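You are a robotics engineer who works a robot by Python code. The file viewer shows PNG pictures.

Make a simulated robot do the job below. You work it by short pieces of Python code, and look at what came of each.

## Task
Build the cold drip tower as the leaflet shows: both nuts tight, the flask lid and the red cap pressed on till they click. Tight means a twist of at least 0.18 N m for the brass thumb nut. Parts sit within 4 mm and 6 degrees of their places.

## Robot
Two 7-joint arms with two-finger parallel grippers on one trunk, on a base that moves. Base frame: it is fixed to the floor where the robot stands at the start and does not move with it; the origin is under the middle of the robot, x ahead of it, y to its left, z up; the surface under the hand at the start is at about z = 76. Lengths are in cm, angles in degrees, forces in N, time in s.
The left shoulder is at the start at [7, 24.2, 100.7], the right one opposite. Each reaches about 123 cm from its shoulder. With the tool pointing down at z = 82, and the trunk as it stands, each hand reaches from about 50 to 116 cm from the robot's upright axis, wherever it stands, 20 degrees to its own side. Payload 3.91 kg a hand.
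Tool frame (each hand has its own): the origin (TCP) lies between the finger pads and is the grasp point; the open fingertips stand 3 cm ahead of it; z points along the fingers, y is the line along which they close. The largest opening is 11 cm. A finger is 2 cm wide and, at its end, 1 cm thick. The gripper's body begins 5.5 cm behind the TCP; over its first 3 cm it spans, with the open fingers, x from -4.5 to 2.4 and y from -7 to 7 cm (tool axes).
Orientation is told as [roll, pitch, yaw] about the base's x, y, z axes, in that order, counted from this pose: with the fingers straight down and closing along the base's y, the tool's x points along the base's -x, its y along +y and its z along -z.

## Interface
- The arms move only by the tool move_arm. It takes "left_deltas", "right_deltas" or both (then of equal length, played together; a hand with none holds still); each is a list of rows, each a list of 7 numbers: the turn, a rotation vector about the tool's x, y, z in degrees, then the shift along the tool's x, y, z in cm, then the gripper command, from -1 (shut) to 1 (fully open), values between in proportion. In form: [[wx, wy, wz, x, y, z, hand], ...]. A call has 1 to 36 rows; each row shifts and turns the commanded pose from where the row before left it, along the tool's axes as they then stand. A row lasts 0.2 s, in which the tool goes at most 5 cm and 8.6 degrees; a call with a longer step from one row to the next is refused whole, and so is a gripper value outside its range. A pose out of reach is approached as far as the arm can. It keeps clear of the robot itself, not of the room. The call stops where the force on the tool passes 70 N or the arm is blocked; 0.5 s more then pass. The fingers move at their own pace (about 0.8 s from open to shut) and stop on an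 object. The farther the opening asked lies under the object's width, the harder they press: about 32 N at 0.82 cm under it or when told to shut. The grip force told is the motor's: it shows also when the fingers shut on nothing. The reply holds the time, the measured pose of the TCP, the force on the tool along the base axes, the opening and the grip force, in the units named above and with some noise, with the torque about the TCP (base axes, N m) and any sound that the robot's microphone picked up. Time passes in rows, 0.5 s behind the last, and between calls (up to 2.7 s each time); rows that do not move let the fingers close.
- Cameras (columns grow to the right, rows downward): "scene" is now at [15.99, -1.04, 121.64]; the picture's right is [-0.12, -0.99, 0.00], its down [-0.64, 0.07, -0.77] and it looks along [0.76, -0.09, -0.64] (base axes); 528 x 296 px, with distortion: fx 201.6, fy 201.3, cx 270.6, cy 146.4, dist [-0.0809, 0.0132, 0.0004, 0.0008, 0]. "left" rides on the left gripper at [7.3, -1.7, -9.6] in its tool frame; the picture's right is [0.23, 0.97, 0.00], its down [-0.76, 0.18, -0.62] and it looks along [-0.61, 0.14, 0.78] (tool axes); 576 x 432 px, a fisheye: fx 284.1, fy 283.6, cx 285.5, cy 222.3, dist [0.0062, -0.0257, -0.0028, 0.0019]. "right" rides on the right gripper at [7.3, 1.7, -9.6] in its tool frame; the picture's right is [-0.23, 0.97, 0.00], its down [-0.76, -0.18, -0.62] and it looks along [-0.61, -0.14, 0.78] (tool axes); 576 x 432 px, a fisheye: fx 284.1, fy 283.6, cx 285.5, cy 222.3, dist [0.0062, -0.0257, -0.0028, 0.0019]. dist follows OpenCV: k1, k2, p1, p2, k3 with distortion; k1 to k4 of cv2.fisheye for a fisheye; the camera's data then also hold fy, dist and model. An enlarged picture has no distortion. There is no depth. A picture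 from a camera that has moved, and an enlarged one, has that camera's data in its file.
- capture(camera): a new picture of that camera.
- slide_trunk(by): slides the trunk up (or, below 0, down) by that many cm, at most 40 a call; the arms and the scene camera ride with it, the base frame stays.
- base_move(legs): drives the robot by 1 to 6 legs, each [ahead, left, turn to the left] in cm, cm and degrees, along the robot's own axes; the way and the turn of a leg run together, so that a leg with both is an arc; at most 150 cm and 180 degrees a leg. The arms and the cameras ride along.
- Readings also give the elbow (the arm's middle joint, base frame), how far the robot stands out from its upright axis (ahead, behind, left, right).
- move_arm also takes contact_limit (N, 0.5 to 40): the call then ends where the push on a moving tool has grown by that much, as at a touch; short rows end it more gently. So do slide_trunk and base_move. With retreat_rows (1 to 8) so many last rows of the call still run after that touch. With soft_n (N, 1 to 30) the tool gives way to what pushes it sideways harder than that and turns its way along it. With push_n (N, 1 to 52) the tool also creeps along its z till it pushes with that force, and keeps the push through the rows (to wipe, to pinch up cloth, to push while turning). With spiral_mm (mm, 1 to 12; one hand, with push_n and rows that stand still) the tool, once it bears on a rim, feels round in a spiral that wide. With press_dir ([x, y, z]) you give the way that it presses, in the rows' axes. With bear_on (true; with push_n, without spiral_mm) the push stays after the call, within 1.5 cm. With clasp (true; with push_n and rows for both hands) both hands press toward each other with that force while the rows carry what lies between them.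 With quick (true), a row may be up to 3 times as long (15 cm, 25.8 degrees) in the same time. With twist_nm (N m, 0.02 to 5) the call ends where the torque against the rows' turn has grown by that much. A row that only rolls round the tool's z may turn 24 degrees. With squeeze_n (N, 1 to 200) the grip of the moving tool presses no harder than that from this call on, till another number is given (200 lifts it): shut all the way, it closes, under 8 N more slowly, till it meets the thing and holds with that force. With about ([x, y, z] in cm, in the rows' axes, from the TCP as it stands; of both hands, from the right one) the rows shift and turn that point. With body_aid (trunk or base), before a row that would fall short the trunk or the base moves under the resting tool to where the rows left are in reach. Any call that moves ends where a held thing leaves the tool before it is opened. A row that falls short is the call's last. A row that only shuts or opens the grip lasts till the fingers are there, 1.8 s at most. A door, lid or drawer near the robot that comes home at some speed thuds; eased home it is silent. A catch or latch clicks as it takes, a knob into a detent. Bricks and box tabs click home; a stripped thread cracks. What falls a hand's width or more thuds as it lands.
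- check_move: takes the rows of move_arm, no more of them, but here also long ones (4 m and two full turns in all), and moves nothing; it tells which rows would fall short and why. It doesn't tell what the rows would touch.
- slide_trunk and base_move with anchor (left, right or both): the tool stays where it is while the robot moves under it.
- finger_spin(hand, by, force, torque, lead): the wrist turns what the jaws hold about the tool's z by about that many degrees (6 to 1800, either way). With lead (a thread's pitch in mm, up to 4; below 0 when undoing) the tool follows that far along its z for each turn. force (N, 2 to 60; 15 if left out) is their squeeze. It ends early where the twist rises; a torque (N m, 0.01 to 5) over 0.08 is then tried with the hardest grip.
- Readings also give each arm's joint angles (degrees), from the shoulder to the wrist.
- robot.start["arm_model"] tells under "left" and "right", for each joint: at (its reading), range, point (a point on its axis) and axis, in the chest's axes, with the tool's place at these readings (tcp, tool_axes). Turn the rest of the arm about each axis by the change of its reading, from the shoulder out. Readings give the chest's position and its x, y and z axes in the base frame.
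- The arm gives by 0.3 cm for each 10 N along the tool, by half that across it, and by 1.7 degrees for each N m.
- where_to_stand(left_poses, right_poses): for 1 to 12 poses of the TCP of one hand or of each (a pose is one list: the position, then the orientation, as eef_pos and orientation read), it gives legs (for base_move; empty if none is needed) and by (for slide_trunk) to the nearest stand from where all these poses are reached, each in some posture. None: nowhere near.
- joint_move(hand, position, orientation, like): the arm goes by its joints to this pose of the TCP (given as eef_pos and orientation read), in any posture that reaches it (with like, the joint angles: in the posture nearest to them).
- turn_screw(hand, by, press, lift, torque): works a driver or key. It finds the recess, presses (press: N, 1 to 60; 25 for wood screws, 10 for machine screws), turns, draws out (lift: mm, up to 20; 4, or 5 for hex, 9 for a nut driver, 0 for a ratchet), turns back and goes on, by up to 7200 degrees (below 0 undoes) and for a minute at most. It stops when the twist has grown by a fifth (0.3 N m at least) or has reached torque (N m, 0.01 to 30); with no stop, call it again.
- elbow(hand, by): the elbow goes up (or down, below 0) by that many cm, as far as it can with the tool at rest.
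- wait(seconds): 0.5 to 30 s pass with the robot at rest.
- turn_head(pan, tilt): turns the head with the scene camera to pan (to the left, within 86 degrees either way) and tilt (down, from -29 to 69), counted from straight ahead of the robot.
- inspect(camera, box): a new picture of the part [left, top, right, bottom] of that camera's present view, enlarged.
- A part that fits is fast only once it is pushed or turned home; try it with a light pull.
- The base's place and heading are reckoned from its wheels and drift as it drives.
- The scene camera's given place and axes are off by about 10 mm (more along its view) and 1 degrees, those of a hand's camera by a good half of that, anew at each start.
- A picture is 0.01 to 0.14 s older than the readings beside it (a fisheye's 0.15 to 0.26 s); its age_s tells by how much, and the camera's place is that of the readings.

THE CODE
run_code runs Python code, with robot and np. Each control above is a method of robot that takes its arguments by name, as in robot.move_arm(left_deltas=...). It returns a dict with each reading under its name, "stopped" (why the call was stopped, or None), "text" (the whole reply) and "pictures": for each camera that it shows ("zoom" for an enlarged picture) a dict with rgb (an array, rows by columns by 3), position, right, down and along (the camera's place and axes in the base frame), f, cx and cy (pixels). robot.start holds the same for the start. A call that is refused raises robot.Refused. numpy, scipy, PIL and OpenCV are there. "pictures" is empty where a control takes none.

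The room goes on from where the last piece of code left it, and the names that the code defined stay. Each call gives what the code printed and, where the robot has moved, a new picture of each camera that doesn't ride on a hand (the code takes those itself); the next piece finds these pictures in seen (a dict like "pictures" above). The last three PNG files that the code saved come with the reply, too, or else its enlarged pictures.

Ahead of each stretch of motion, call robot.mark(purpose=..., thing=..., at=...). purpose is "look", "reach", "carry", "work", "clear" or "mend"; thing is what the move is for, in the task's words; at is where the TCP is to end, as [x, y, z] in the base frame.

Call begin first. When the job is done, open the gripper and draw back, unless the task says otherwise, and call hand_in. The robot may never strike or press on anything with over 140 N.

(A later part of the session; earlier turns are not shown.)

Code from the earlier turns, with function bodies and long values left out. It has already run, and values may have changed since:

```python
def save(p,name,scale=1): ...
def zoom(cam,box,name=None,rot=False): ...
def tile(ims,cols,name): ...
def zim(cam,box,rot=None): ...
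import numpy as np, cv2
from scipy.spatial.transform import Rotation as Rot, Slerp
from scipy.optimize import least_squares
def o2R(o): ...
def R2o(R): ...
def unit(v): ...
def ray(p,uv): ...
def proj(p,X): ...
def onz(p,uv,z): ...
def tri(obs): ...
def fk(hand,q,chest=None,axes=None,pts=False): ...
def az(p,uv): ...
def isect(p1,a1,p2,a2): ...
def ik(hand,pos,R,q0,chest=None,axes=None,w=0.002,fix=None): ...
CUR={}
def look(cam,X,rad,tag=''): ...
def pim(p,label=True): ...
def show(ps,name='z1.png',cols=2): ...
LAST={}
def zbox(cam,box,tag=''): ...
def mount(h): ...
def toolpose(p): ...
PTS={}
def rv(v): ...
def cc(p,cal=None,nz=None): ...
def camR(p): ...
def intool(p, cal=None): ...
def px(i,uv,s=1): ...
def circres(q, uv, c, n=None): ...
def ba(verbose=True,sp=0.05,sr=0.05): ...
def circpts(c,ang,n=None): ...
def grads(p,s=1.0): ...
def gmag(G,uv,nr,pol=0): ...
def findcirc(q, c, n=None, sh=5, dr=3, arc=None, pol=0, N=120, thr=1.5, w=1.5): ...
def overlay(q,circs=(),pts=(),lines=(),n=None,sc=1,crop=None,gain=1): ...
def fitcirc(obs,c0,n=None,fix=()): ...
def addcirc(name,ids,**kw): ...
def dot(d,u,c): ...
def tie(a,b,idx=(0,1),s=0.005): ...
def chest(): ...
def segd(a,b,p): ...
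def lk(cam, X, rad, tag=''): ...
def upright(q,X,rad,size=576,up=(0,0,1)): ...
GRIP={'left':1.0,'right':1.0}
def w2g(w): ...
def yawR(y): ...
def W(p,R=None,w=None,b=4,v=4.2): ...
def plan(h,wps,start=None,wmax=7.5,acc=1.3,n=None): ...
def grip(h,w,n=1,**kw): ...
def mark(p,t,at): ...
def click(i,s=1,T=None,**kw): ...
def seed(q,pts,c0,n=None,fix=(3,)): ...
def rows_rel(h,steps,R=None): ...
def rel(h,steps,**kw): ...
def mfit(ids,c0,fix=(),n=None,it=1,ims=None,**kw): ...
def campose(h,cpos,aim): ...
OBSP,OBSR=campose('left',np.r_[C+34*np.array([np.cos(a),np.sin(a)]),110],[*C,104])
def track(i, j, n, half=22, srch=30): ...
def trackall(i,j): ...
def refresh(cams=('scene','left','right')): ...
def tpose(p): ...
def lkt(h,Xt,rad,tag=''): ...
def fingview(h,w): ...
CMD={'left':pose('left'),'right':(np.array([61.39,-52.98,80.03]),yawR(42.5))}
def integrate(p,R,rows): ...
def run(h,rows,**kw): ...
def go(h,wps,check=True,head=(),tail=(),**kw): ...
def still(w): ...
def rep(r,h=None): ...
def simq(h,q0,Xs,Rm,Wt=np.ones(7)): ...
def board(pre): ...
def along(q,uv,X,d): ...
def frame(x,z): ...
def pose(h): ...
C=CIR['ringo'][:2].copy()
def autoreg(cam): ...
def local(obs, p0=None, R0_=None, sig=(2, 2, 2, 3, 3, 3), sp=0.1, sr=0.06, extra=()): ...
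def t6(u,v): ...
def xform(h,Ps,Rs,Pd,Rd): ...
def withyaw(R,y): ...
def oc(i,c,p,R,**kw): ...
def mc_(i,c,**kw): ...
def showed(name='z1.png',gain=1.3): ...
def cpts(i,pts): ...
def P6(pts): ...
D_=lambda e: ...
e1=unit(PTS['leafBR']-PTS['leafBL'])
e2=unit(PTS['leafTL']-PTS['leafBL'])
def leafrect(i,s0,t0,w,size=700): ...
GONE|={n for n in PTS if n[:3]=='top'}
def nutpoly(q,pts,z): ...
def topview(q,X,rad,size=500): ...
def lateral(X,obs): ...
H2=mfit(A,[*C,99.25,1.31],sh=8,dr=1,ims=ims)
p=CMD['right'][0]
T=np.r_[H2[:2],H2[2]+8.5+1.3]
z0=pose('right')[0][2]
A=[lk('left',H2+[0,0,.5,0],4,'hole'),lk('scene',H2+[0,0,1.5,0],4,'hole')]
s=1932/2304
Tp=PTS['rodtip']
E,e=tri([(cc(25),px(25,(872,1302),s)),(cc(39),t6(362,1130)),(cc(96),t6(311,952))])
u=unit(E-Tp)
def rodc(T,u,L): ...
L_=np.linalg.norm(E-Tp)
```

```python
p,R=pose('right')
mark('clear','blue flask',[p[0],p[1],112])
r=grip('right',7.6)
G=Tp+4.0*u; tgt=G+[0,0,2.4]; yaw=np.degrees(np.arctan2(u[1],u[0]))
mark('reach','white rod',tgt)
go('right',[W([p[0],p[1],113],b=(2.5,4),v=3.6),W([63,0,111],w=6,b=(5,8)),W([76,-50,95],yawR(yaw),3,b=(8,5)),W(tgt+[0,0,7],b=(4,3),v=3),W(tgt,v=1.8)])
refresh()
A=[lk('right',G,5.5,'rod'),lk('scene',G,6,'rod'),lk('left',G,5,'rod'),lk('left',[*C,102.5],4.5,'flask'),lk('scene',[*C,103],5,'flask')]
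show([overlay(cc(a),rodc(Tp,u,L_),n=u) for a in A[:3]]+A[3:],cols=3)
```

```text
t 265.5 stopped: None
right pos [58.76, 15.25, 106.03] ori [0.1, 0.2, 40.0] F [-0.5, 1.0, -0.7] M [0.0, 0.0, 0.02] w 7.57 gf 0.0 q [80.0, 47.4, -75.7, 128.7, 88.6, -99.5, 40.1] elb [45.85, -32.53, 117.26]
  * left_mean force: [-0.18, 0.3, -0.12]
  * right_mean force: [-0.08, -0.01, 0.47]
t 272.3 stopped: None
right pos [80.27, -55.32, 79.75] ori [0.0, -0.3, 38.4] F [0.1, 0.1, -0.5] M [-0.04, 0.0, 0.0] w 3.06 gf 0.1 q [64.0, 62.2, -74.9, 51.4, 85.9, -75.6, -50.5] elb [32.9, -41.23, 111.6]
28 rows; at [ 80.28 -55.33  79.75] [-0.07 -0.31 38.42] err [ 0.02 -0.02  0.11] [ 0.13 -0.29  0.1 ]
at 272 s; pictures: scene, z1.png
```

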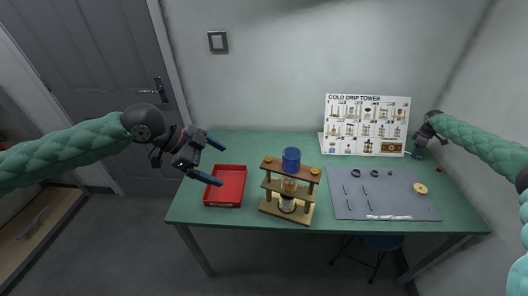

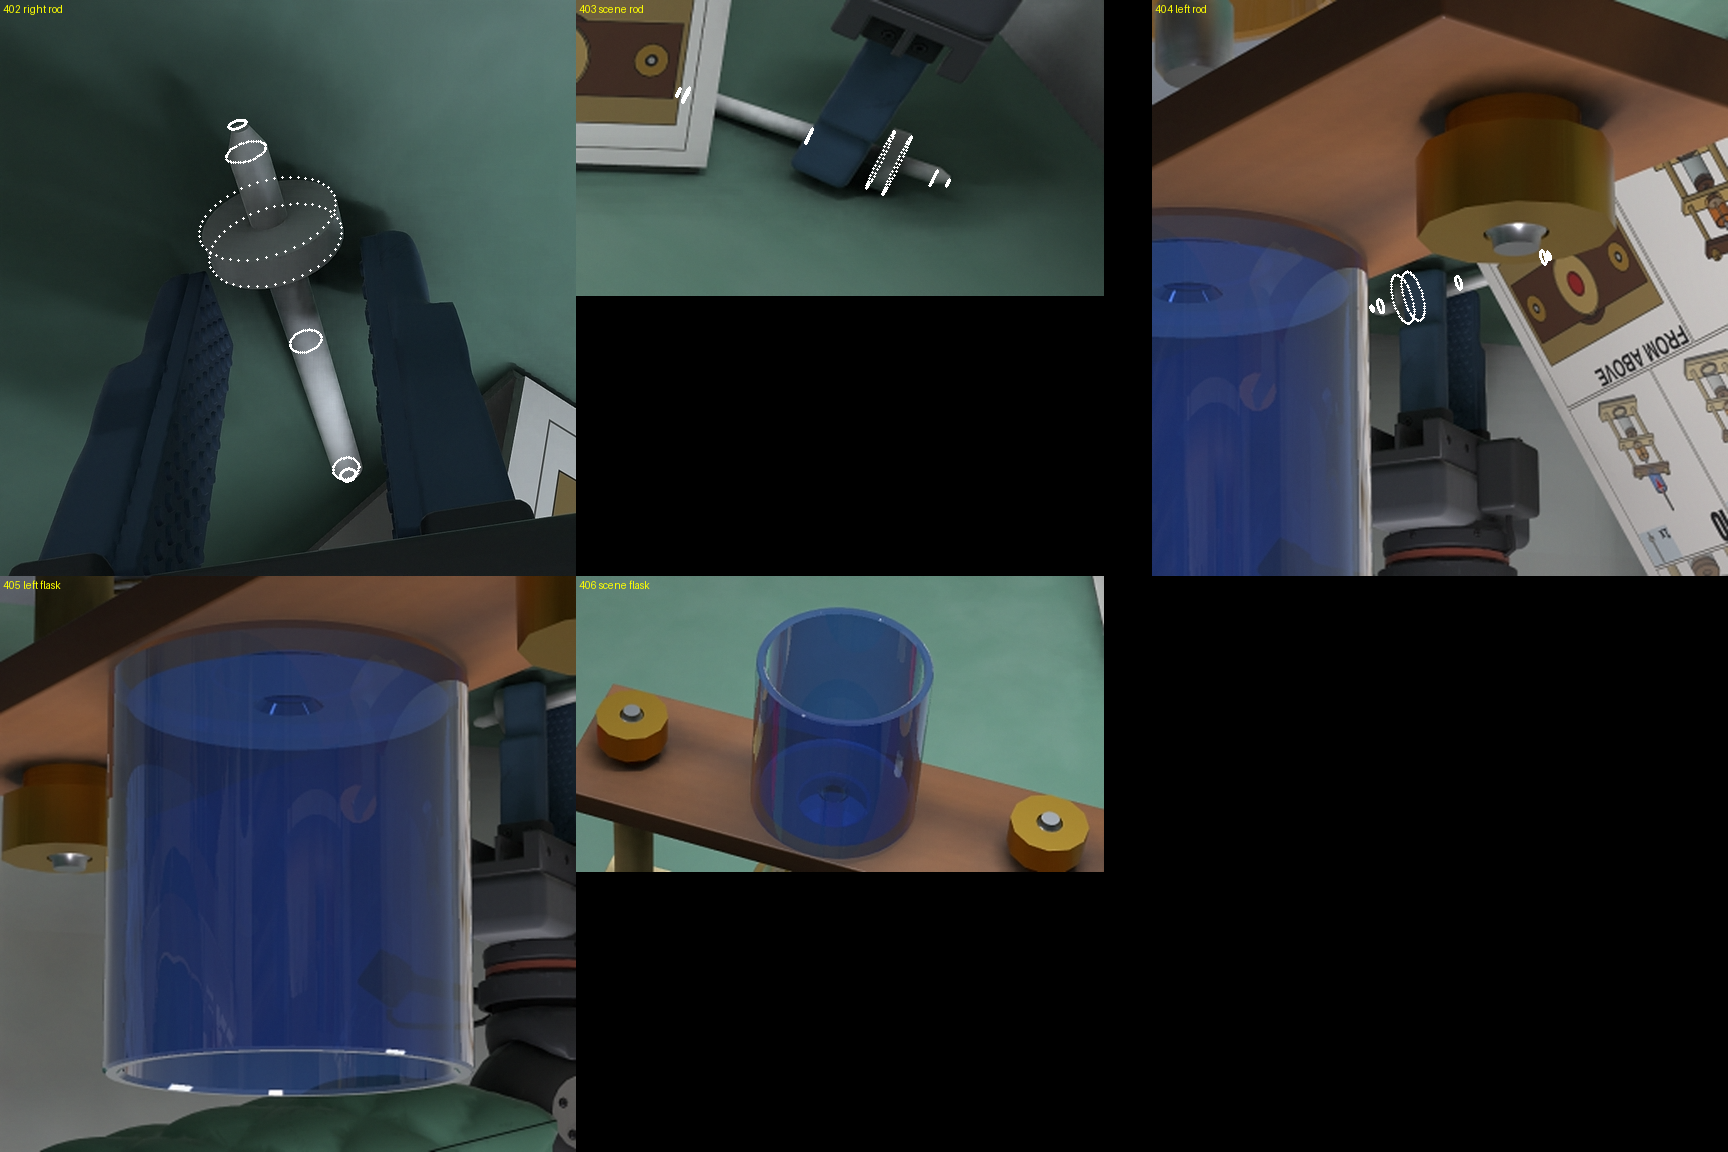

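```python
FL=fitcirc([cpts(405,[(103,1073),(474,1073),(289,1049),(289,1096)]),cpts(406,[(755,660),(934,672),(840,607),(850,726)])],[*C,105.7,2.9]); print(FL); FL=FL[0]
BO,e=tri([(cc(405),t6(289,705)),(cc(406),t6(834,789))]); print(BO,e)
print('studs',tri([(cc(404),t6(1518,247)),(cc(406),t6(631,711))]),tri([(cc(405),t6(70,868)),(cc(406),t6(1051,818))]))
pm,Rm_=tpose(CUR['right']); tipT=Rm_.T@(Tp-pm); uT=Rm_.T@u; print(tipT,uT,tipT+4*uT)
r=run('right',[[0,0,0,0,float((tipT+4*uT)[1]),0.15,w2g(2.4)],still(0)],squeeze_n=22)
tipT=tipT-[0,(tipT+4*uT)[1],.15]; GONE.add('rodtip')
refresh(['right']); z=lkt('right',[0,0,2.4],5.5,'rod'); show([overlay(intool(z),rodc(tipT,uT,10),n=uT)])
RL=OBSR; zL=RL[:,2]; Hh=np.array([77.5,25,97.])
y=-RL[:,1]; Bt=np.c_[-uT,[0,1,0],np.cross(-uT,[0,1,0])]; Bw=np.c_[zL,y,np.cross(zL,y)]
RH=Rot.from_matrix(Bw@np.linalg.inv(Bt)).as_matrix(); PH=Hh-RH@(tipT+10*uT); print(PH,R2o(RH))
p=CMD['right'][0]
wr=[W(p+[-1.5,-1,6],b=(3,3),v=2.5),W([73,-45,97],b=(7,8)),W([76,-5,99],Slerp([0,1],Rot.from_matrix([CMD['right'][1],RH]))(0.62).as_matrix(),b=9),W(PH,RH)]
rowsR,XR,RR_=plan('right',wr,start=CMD['right'])
PL=Hh-zL*(1.2+4.5); print(PL)
CMD['left']=pose('left'); GRIP['left']=1.
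rowsL,XL,RL_=plan('left',[W(PL,RL,3.2,v=2.5)],start=CMD['left']); print(len(rowsR),len(rowsL))
rowsL=[still(11)]*(len(rowsR)-len(rowsL))+rowsL
print(robot.check_move(left_deltas=rowsL,right_deltas=rowsR)['text'])
for q,pt in simq('right',LAST['right_joint angles'],XR,RR_)[::4]: print(q.round(0),pt[3].round(0),pt[5].round(0))
q,pt=simq('left',LAST['left_joint angles'],XL,RL_)[-1]; print(q,pt[3],pt[5])
```

```text
(array([ 58.65,  15.24, 105.84,   2.9 ]), [0.21, 1.14])
[58.68 15.19 99.82] [0.021, 0.021]
studs (array([ 62.24,  21.93, 101.07]), [0.034, 0.034]) (array([ 55.3 ,   8.57, 101.12]), [0.001, 0.001])
[3.99 0.05 2.01] [-0.99 -0.    0.13] [0.02 0.05 2.52]
t 273.6 stopped: None
right pos [80.18, -55.37, 79.59] ori [0.1, 0.0, 38.4] F [-1.4, 0.6, 1.2] M [0.05, 0.01, 0.01] w 0.66 gf 25.5 q [64.0, 62.0, -74.9, 50.9, 85.8, -75.8, -50.6] elb [33.04, -41.43, 111.66]
[77.78 19.11 93.81] [-15.51 -55.58 100.99]
[ 76.98  28.74 101.27]
25 12
every row is in reach
[ 64.  62. -75.  51.  86. -76. -51.] [ 33. -41. 111.] [ 80. -55.  98.]
[ 67.  68. -74.  62.  85. -81. -46.] [ 29. -44. 114.] [ 78. -54. 106.]
[ 70.  76. -72.  86.  87. -86. -31.] [ 23. -47. 118.] [ 73. -43. 116.]
[ 68.  75. -70.  99.  96. -76. -32.] [ 24. -47. 117.] [ 72. -31. 116.]
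[ 66.  68. -68. 105. 101. -64. -36.] [ 29. -44. 114.] [ 72. -19. 115.]
[ 61.  58. -67. 107. 103. -53. -45.] [ 36. -39. 108.] [ 74.  -6. 109.]
[ 57.  48. -66. 104. 106. -47. -56.] [ 41. -33. 103.] [ 75.   3. 104.]
[ 72.22  39.29 -75.22 106.14  91.12 -57.29 -34.03] [ 50.43  84.43 110.4 ] [ 75.09  41.16 115.52]
at 274 s; pictures: scene, z1.png
```

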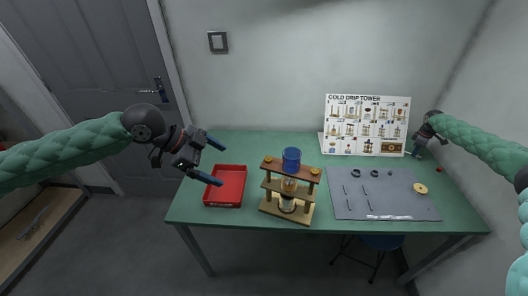

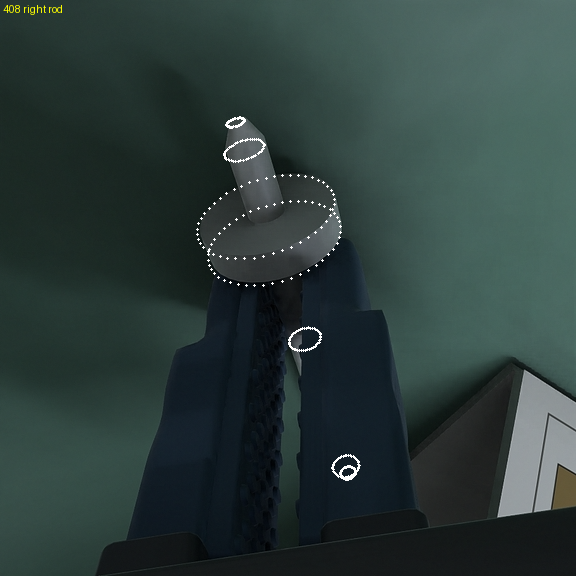

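```python
def run2(rowsL,rowsR,**kw):
    r=robot.move_arm(left_deltas=rowsL,right_deltas=rowsR,**kw); rep(r)
    for h,rows in (('left',rowsL),('right',rowsR)):
        GRIP[h]=rows[-1][6]; CMD[h]=pose(h) if r['stopped'] else integrate(*CMD[h],rows)
    return r
mark('carry','white rod',PH)
r=run2(rowsL+[still(3.2)],rowsR+[still(0)])
refresh()
pm,Rm_=tpose(CUR['right']); T1=pm+Rm_@tipT; u1=Rm_@uT
A=[lk('left',T1+6*u1,4,'rod'),lk('scene',T1+6*u1,6,'rod'),lkt('right',[1,0,2.4],4,'rod')]
show([overlay(cc(a),rodc(T1,u1,10),n=u1) for a in A],cols=3)
```

```text
t 280.0 stopped: None
left pos [76.91, 28.7, 101.11] ori [11.7, -40.0, -99.4] F [-0.2, -0.5, -0.6] M [0.03, 0.0, 0.02] w 4.08 gf 0.4 q [72.7, 39.1, -74.8, 106.4, 90.9, -57.9, -33.5] elb [49.67, 84.35, 110.35]
right pos [77.96, 19.13, 93.9] ori [-15.6, -55.2, 100.6] F [0.3, 0.3, -0.2] M [0.01, 0.02, -0.02] w 0.66 gf 25.9 q [57.0, 47.6, -65.3, 104.0, 104.5, -47.5, -55.2] elb [40.53, -32.93, 102.99]
at 280 s; pictures: scene, z1.png
```

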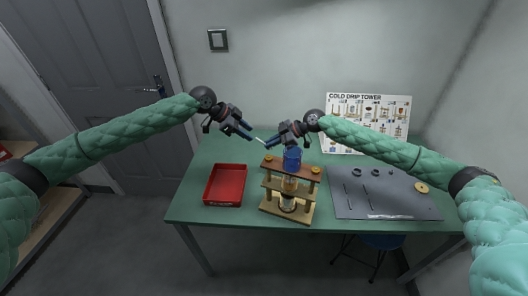

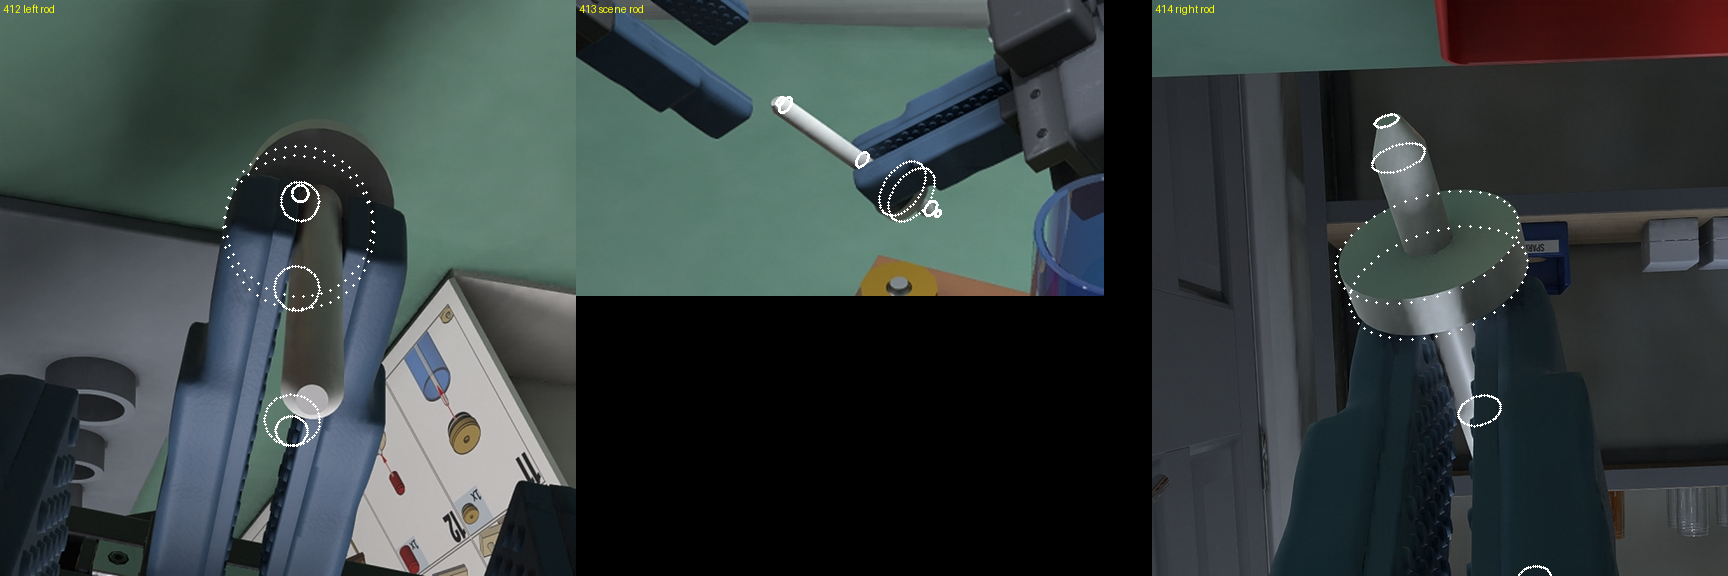

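```python
pl,Rl=tpose(CUR['left']); q=intool(412); E0=Rl.T@(T1+10*u1-pl); u0=Rl.T@u1; print('pred',E0,u0)
def f(x):
    uu=unit(u0+[x[3],x[4],0]); E_=E0+x[:3]
    return np.r_[proj(q,E_)[0]-[312,401],circres(q,np.array([(320,120.),(280,131),(362,133)]),np.r_[E_-8.2*uu,1.3],uu),circres(q,np.array([(393,203.),(322,128),(252,170)]),np.r_[E_-7.6*uu,1.3],uu),x[:3]/.25,x[3:]/.008]
s_=least_squares(f,np.zeros(5)); El=E0+s_.x[:3]; ul=unit(u0+[s_.x[3],s_.x[4],0]); print(El,ul,s_.fun)
d=El-[0,0,1.3]
mark('reach','white rod (its top end, from the right hand)',pl+Rl@d)
go('left',[W(CMD['left'][0]+Rl@[d[0],d[1],2],b=1,v=1.5),W(CMD['left'][0]+Rl@d,w=2.4,v=1.2)],tail=[still(2.4)])
refresh()
A=[lkt('left',[0,0,3.5],3.5,'rod'),lk('scene',T1+8*u1,4,'rod')]
show([overlay(intool(A[0]),rodc(np.array([0,0,1.3])-10*ul,ul,10),n=ul),A[1]])
```

```text
pred [-0.19  0.03  5.42] [ 0.01  0.01 -1.  ]
[0.18 0.21 5.58] [ 0. -0. -1.] [ 0.22 -0.16  0.58  0.53 -0.91  0.99 -0.9   0.56  1.51  0.74  0.64 -1.16 -1.2 ]
t 281.8 stopped: None
left pos [77.6, 26.02, 98.0] ori [11.1, -40.1, -99.2] F [0.2, -0.2, -0.2] M [0.01, -0.01, 0.0] w 2.32 gf 0.1 q [70.9, 36.2, -75.8, 104.1, 88.6, -56.5, -33.3] elb [50.82, 82.17, 108.75]
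6 rows; at [77.6  26.02 97.93] [ 11.08 -40.09 -99.23] err [-0.02 -0.05 -0.04] [ 0.07  0.2  -0.1 ]
at 282 s; pictures: scene, z1.png
```

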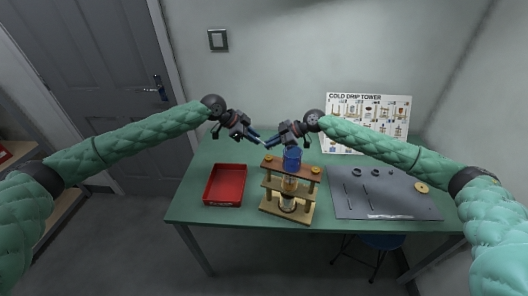

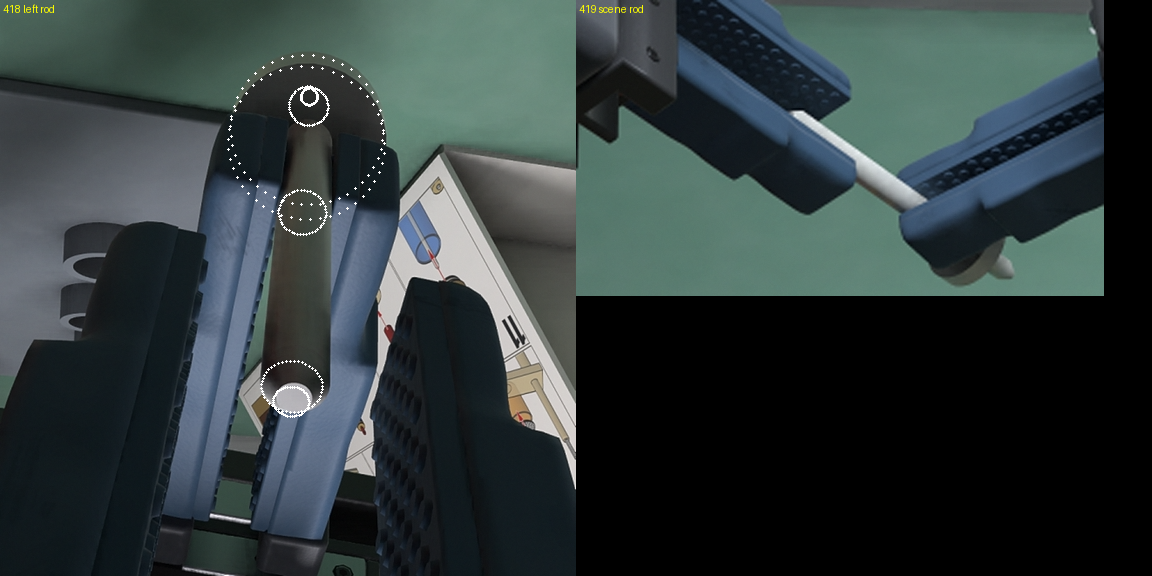

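```python
r=grip('left',0,squeeze_n=22)
assert 0.45<r['left_grip_width']<0.8
a=np.radians(262); OP,ORr=campose('right',np.r_[C+31*np.array([np.cos(a),np.sin(a)]),109],[*C,104]); print(OP,R2o(ORr))
mark('clear','white rod',OP)
r=grip('right',3.6)
p,R=CMD['right']
rowsR,XR,RR_=plan('right',[W(p-7*R[:,2],b=2.5,v=3),W([72,-3,102],w=6,b=6),W(OP,ORr,8)],start=CMD['right'])
p,R=CMD['left']; T=np.r_[BO[:2],BO[2]+0.9+11.3]; RV=yawR(-99)
rowsL,XL,RL_=plan('left',[W([76,22,119.5],RV,b=(6,6)),W(T+[0,0,9],b=(4,2),v=3),W(T,v=2)],start=CMD['left'])
rowsL=[still(0)]*2+rowsL+[still(0)]; rowsR+=[still(8)]*(len(rowsL)-len(rowsR))
print(len(rowsL),(XL+RL_[:,:,2]*11.3)[6:])
c=robot.check_move(left_deltas=rowsL,right_deltas=rowsR)['text']; print(c)
```

```text
t 282.8 stopped: None
left pos [77.57, 26.02, 98.02] ori [11.3, -40.1, -99.3] F [1.4, 2.2, 0.4] M [-0.06, -0.05, 0.06] w 0.67 gf 25.7 q [70.9, 36.2, -75.8, 104.2, 88.3, -56.5, -33.1] elb [50.61, 82.45, 108.48]
  * left_mean force: [0.62, 0.3, -0.18]
  * right_mean force: [-0.45, -0.14, -0.25]
[ 56.08  -3.63 106.94] [-11.69 -40.93  99.52]
t 283.7 stopped: None
right pos [78.04, 19.11, 93.84] ori [-15.5, -55.4, 100.6] F [0.4, 0.5, 0.2] M [0.01, 0.02, -0.02] w 3.56 gf 0.1 q [56.9, 47.6, -65.2, 103.9, 104.7, -47.6, -55.4] elb [40.42, -32.8, 102.77]
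  * left_mean force: [0.51, 0.58, 0.28]
  * right_mean force: [-0.46, -0.22, -0.22]
22 [[ 76.45  21.15 103.8 ]
 [ 75.29  21.61 106.21]
 [ 73.46  21.1  107.83]
 [ 70.95  20.02 108.63]
 [ 68.3   18.97 108.88]
 [ 65.65  17.93 109.11]
 [ 63.    16.88 109.34]
 [ 60.51  15.91 109.38]
 [ 58.89  15.27 108.54]
 [ 58.68  15.19 106.67]
 [ 58.68  15.19 104.76]
 [ 58.68  15.19 102.85]
 [ 58.68  15.19 101.37]
 [ 58.68  15.19 100.72]]
every row is in reach
at 284 s; pictures: scene
```

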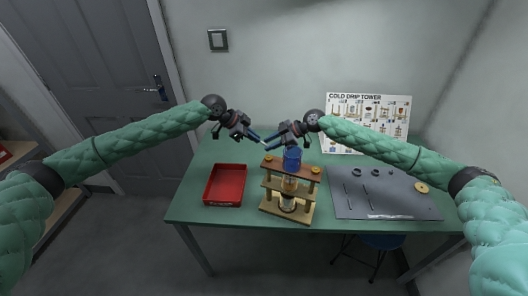

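```python
mark('carry','white rod',T-[0,0,2.7])
r=run2(rowsL,rowsR)
refresh()
A=[lk('right',BO+[0,0,2],3,'rod'),lk('right',BO+[0,0,6],4,'rod'),lk('left',BO+[0,0,2],3,'rod'),lk('scene',BO+[0,0,2.5],3,'rod'),CUR['right']]
show([overlay(cc(a),gain=1.5) for a in A],cols=3)
```

```text
t 288.3 stopped: None
left pos [58.56, 15.21, 112.03] ori [-0.1, -0.3, -98.9] F [-0.6, 0.1, -0.6] M [0.02, 0.04, -0.01] w 0.67 gf 25.3 q [95.7, 17.2, -85.5, 113.2, 97.0, -93.1, -2.3] elb [59.6, 65.7, 128.0]
right pos [56.18, -3.82, 106.91] ori [-11.8, -41.0, 99.5] F [-0.5, 0.2, 0.0] M [0.01, -0.03, -0.05] w 8.07 gf 0.0 q [55.5, 83.5, -54.7, 130.1, 114.9, -59.8, -56.8] elb [15.22, -48.4, 119.25]
at 288 s; pictures: scene, z1.png
```

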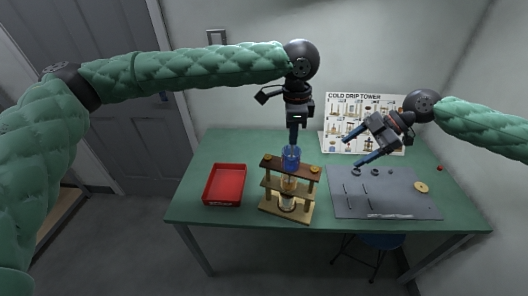

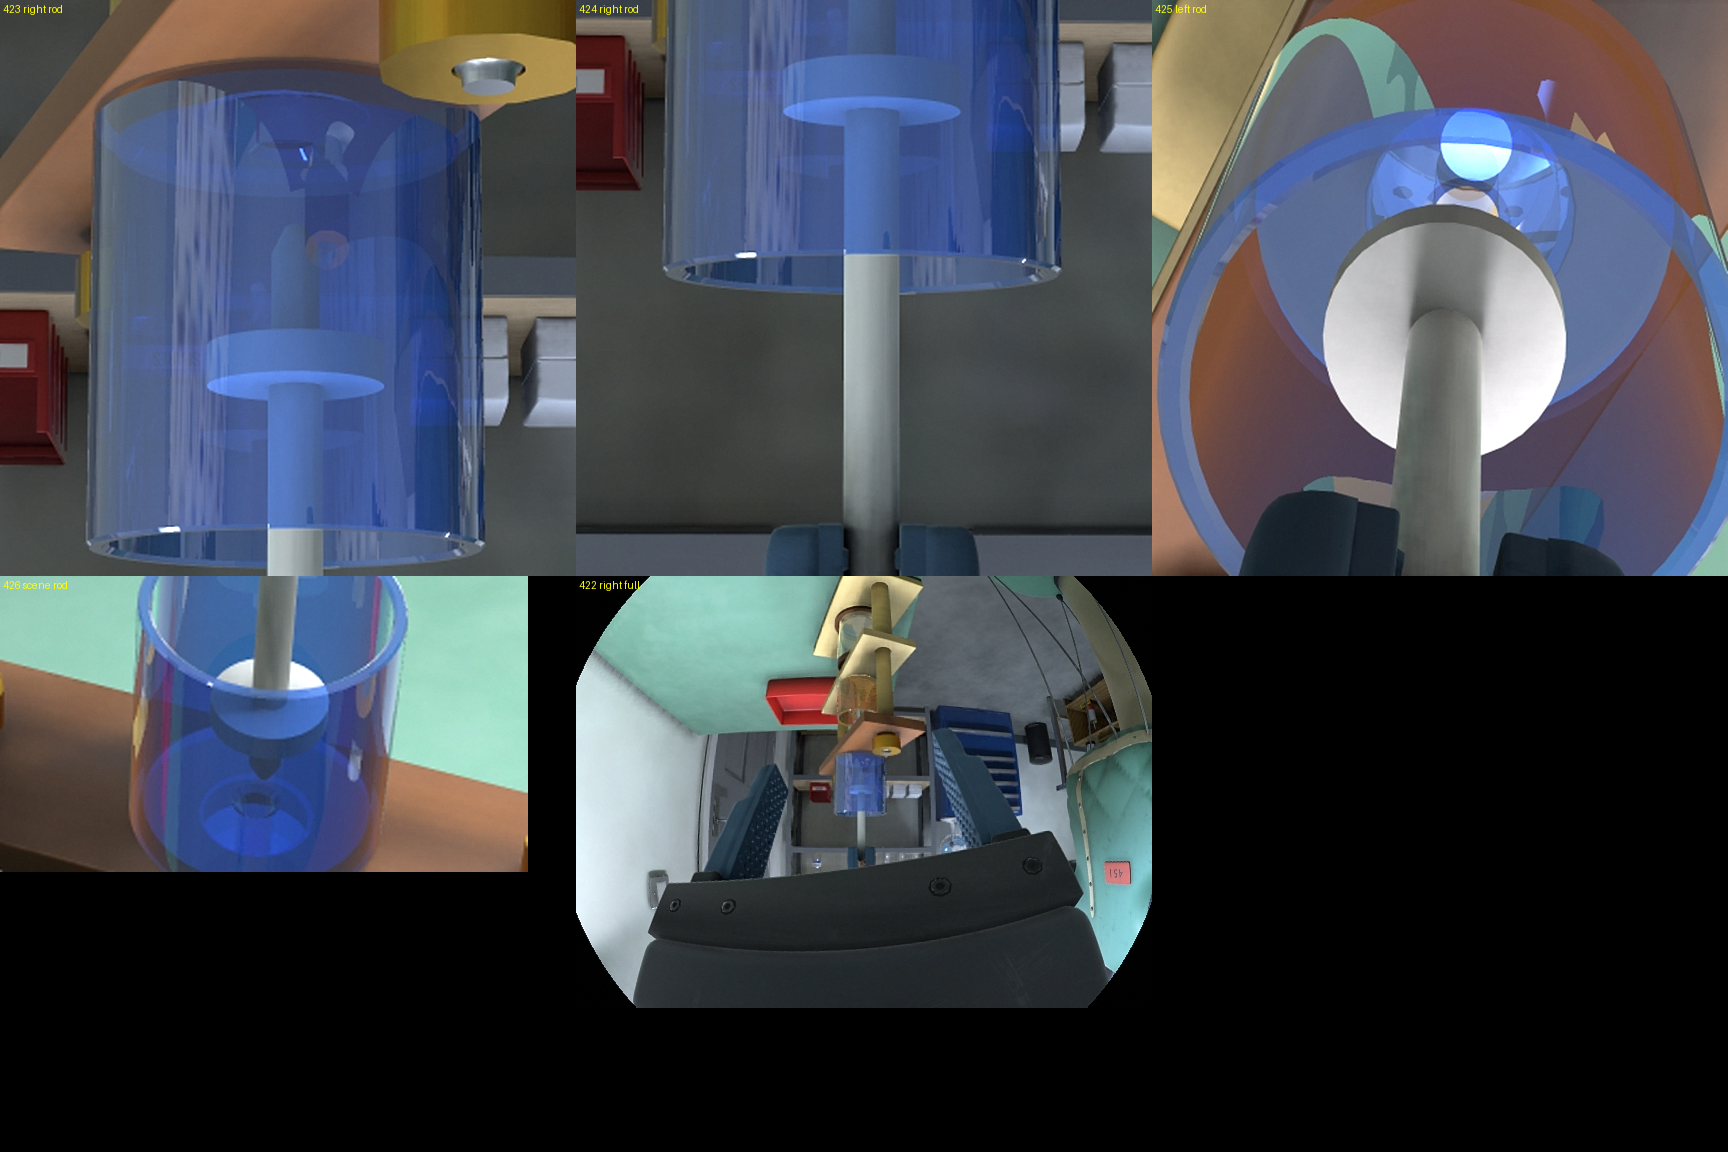

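```python
e=lateral(BO,[(423,[(95,130),(481,130)],(296,240)),(426,[(129,805),(386,815)],(262,774))])
e2=lateral(FL,[(423,[(86,543),(485,543)],(295.5,543)),(426,[(138,606),(408,616)],(275.5,610))])
assert abs(e).max()<.3
z0=pose('left')[0][2]
r=rel('left',[([-e[0],-e[1],-.7],3),([0,0,-1.0],4),([0,0,-.9],3),([0,0,-.9],6)],contact_limit=5)
print('down',z0-pose('left')[0][2])
refresh()
A=[lk('right',BO+[0,0,2],3,'rod'),lk('right',BO+[0,0,6],4,'rod'),lk('scene',BO+[0,0,2.5],3,'rod')]
show([overlay(cc(a),gain=1.5) for a in A],cols=3)
```

```text
right [-0.99  0.15] 0.122
   scene [0.25 0.97] -0.053
  offset [-0.13 -0.02] res px [-0.  0.]
   right [-0.99  0.15] 0.144
   scene [0.25 0.97] -0.073
  offset [-0.15 -0.04] res px [0. 0.]
t 291.6 stopped: stopped in row 14 (left hand): the force on the tool changed by as much as was asked; the commanded pose now lies on the row's line, as far along as the tool got
left pos [58.64, 15.25, 109.27] ori [-0.2, -0.3, -98.9] F [0.3, -0.1, 2.2] M [0.05, 0.0, 0.0] w 0.67 gf 25.4 q [93.9, 17.3, -86.8, 113.5, 94.8, -92.0, -2.4] elb [59.92, 65.72, 126.26]
at [ 58.69  15.17 109.23] [ -0.1   -0.28 -98.94]
down 2.7738384115572927
at 292 s; pictures: scene, z1.png
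```

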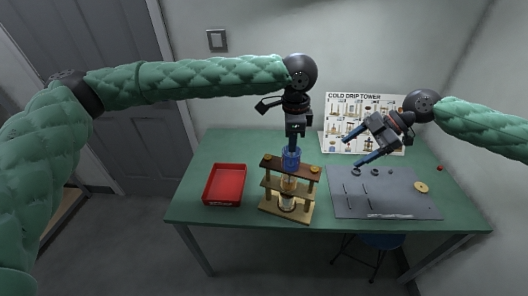

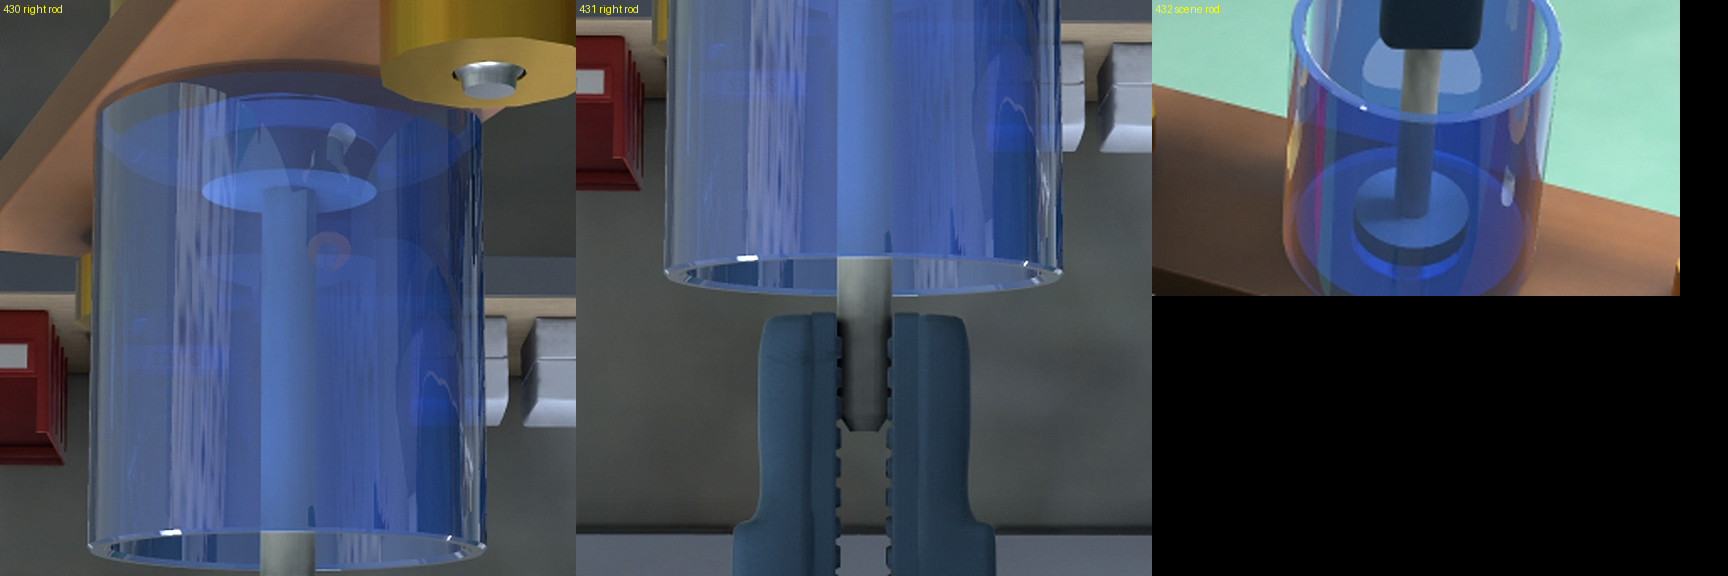

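```python
LL=mfit([75,74,63,39],np.r_[PTS['llid'],2.75],sh=4,dr=2,pol=-1); 
mark('clear','white rod',OBSP)
r=grip('left',2.6)
p,R=CMD['left']
rowsL,XL,_=plan('left',[W(p+[0,0,6],b=(2,3),v=3),W([56.5,27,114],w=7,b=4),W(OBSP,OBSR,11)],start=CMD['left'])
tgt=LL[:3]+[0,0,2.42]
rowsR,XR,_=plan('right',[W(tgt+[0,1,9],yawR(40),7.8,b=(8,4)),W(tgt,v=2)],start=CMD['right'])
n=max(len(rowsL),len(rowsR)); rowsL+=[still(11)]*(n-len(rowsL)); rowsR+=[still(7.8)]*(n-len(rowsR))
c=robot.check_move(left_deltas=rowsL,right_deltas=rowsR)['text']; print(n,c); assert 'every row' in c
mark('reach','flask lid',tgt)
r=run2(rowsL,rowsR)
refresh()
ims=[]; z=lk('right',LL,4,'llid'); pm,Rm_=tpose(CUR['right'])
cl=mfit([intool(z)],np.r_[Rm_.T@(LL[:3]-pm),LL[3]],fix=(3,),sh=14,dr=3,pol=-1,arc=(0,130),ims=ims)
A=[lk('left',[*C,104],4.5,'flask'),lk('scene',[*C,105],4.5,'flask'),lk('scene',LL,4,'llid'),lk('left',LL,4,'llid')]
show(ims+A,cols=3)
```

```text
fit [ 59.15 -43.06  78.27   2.85] [0.44, 0.98, 0.56, 0.58] [85, 75, 98, 71]
t 292.5 stopped: None
left pos [58.61, 15.27, 109.25] ori [-0.2, -0.2, -98.9] F [0.1, -0.2, -1.0] M [-0.03, -0.06, -0.02] w 2.58 gf 0.1 q [93.9, 17.3, -86.9, 113.5, 94.8, -92.1, -2.3] elb [59.92, 65.72, 126.26]
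  * left_mean force: [-0.25, -0.27, 0.66]
  * right_mean force: [-0.07, 0.01, 0.08]
18 every row is in reach
t 296.4 stopped: None
left pos [55.69, 37.09, 108.03] ori [11.8, -39.9, -99.6] F [0.5, -0.1, 0.0] M [0.01, 0.02, -0.03] w 10.96 gf 0.1 q [75.3, 57.6, -73.5, 135.7, 90.8, -57.0, -19.3] elb [38.03, 96.74, 115.27]
right pos [59.15, -43.08, 80.56] ori [-0.2, -0.2, 39.7] F [-0.4, 0.1, 0.0] M [-0.03, -0.02, 0.02] w 7.75 gf 0.1 q [40.0, 86.7, -62.1, 98.6, 83.7, -68.0, -27.6] elb [12.37, -49.12, 118.73]
  fit [0.07 0.03 2.4  2.85] [0.21] [70]
at 296 s; pictures: scene, z1.png
```

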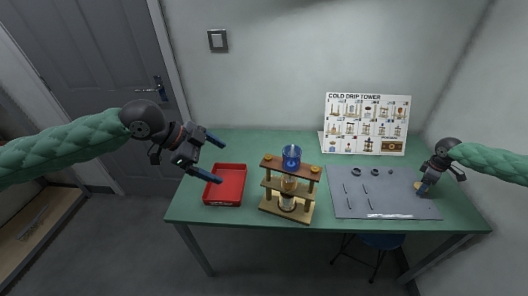

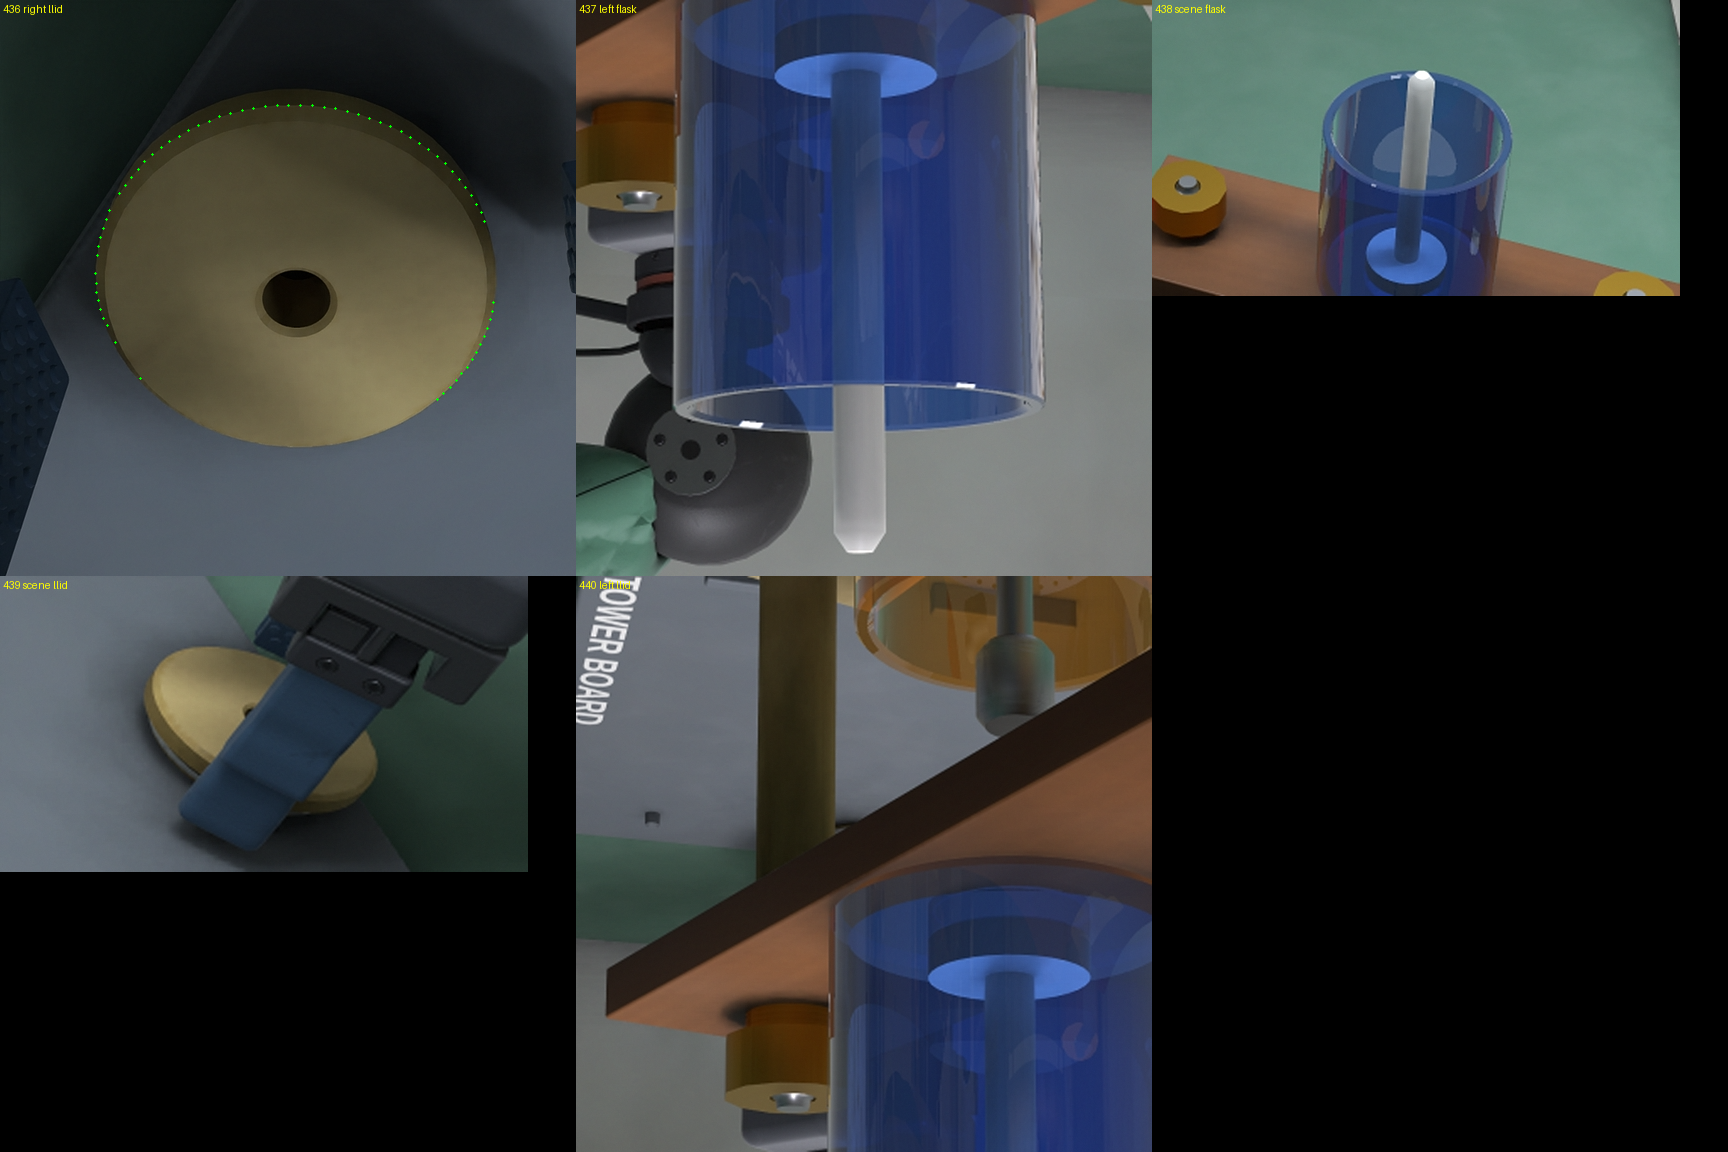

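```python
q=intool(436); c=seed(q,[(105,280),(487,280),(296,121),(296,444)],[0,0,2.3,2.74]); c=mfit([q],c,fix=(3,),sh=2,dr=1,thr=.6,arc=(0,130)); 
print(seed(q,[(262,298),(331,298),(296,328)],np.r_[c[:2],c[2]+.1,.5],fix=(2,)))
RTOP,e=tri([(cc(437),t6(860,551)),(cc(438),t6(1422,75))]); print(RTOP,e)
r=run('right',[[0,0,0,float(c[0]),float(c[1]),float(c[2]-2.42),w2g(7.2)],still(0)],squeeze_n=200)
GONE.add('llid')
p=CMD['right'][0]; T=np.r_[FL[:2],RTOP[2]+3.9+0.8]
mark('carry','flask lid',[*T[:2],109.0])
go('right',[W(p+[0,0,5],b=2,v=2.5),W([59,-28,104],b=(9,10)),W(T+[0,-2,3],b=(5,2)),W(T,v=1.5)],tail=[still(0)])
refresh()
A=[lkt('right',[0,0,3.5],4,'lid'),lk('left',RTOP,4,'lid'),lk('scene',RTOP,4.5,'lid')]
show([overlay(cc(a),gain=1.3) for a in A],cols=3)
```

```text
fit [-0.05 -0.    2.43  2.74] [0.23] [80]
[-0.05  0.01  2.53  0.5 ]
[ 58.55  15.22 108.09] [0.021, 0.021]
t 297.9 stopped: None
right pos [59.18, -43.0, 80.71] ori [0.1, -0.2, 40.0] F [-0.5, 0.5, -0.3] M [0.03, 0.01, 0.0] w 5.6 gf 32.1 q [40.0, 86.6, -62.0, 98.4, 83.9, -68.3, -27.8] elb [12.17, -49.3, 118.58]
t 303.7 stopped: None
right pos [58.66, 15.21, 112.85] ori [0.0, -0.1, 40.0] F [-0.6, 0.1, -0.4] M [0.0, -0.01, 0.01] w 5.6 gf 31.8 q [87.8, 47.2, -75.0, 127.8, 96.7, -101.2, 41.0] elb [46.1, -32.64, 121.99]
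24 rows; at [ 58.68  15.24 112.89] [ 0.08 -0.09 39.92] err [0.03 0.   0.11] [ 0.11 -0.02 -0.08]
at 304 s; pictures: scene, z1.png
```

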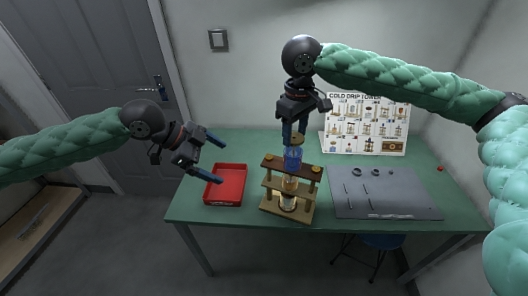

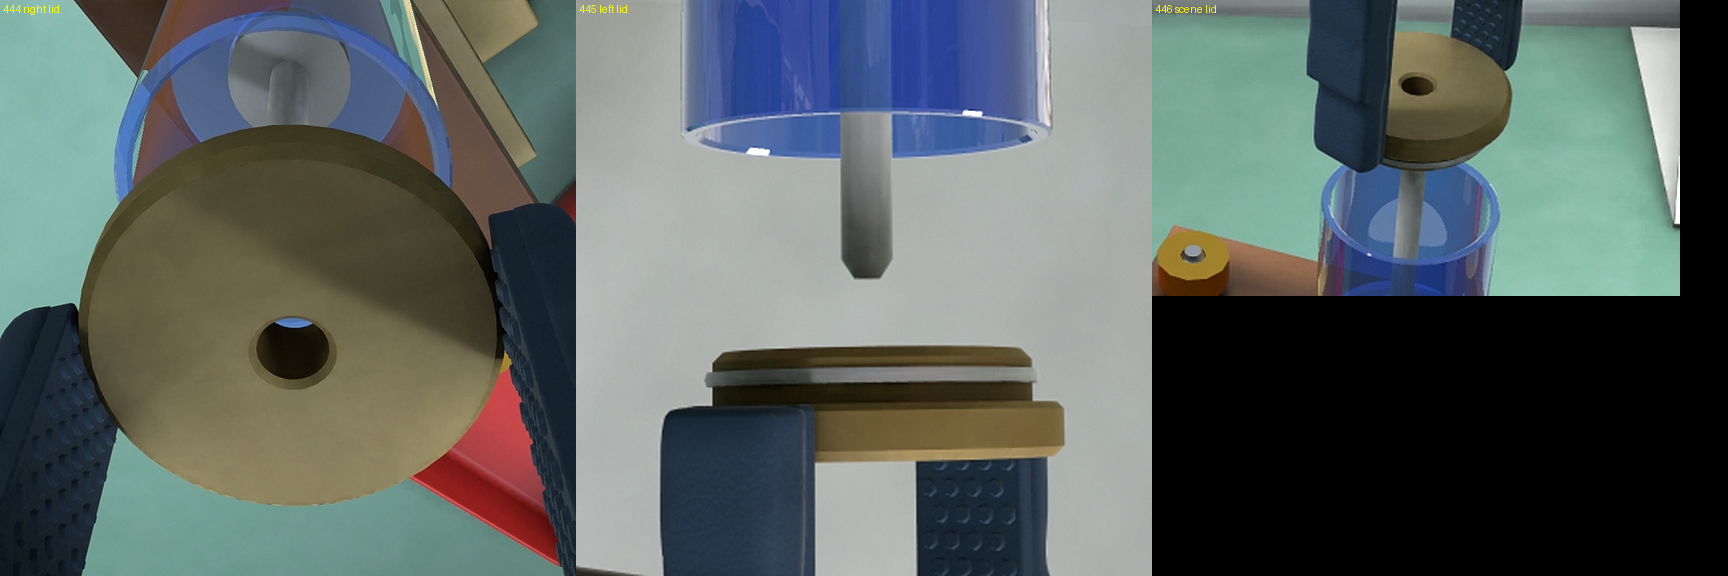

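```python
e=lateral(FL,[(445,[(680,135),(1053,133)],(872.5,365)),(446,[(1321,206),(1499,216)],(1417,86)),(444,[(115,175),(453,180)],(293,352))])
q=cc(445); print('flange bottom z',along(q,t6(880,402),np.r_[FL[:2],0],np.array([0,0,1.])),'rim z',along(q,t6(866,134),np.r_[FL[:2],0],np.array([0,0,1.])))
assert abs(e).max()<.3
z0=pose('right')[0][2]
r=rel('right',[([-e[0],-e[1],-.7],3),([0,0,-.9],4),([0,0,-1.5],4),([0,0,-1.3],9)],contact_limit=6)
print('down',z0-pose('right')[0][2])
refresh()
A=[lkt('right',[0,0,3.5],4,'lid'),lk('left',FL,4,'lid'),lk('scene',FL,4,'lid')]
show([overlay(cc(a),gain=1.3) for a in A],cols=3)
```

```text
left [0.99 0.12] 0.063
   scene [0.27 0.96] 0.146
   right [-0.4   0.92] 0.183
  offset [0.03 0.2 ] res px [-0.5   1.6  -0.84]
flange bottom z 109.91458428903364 rim z 105.77467322757866
t 308.4 stopped: stopped in row 20 (right hand): the force on the tool changed by as much as was asked; the commanded pose now lies on the row's line, as far along as the tool got
right pos [58.66, 15.2, 108.86] ori [0.0, -0.1, 40.0] F [-0.1, 0.3, 1.8] M [0.03, -0.02, 0.0] w 5.6 gf 31.6 q [84.8, 47.9, -76.6, 128.6, 92.8, -99.4, 40.5] elb [45.81, -33.13, 119.96]
at [ 58.65  15.11 108.88] [ 0.05 -0.09 39.96]
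down 4.00840201540322
at 308 s; pictures: scene, z1.png
```

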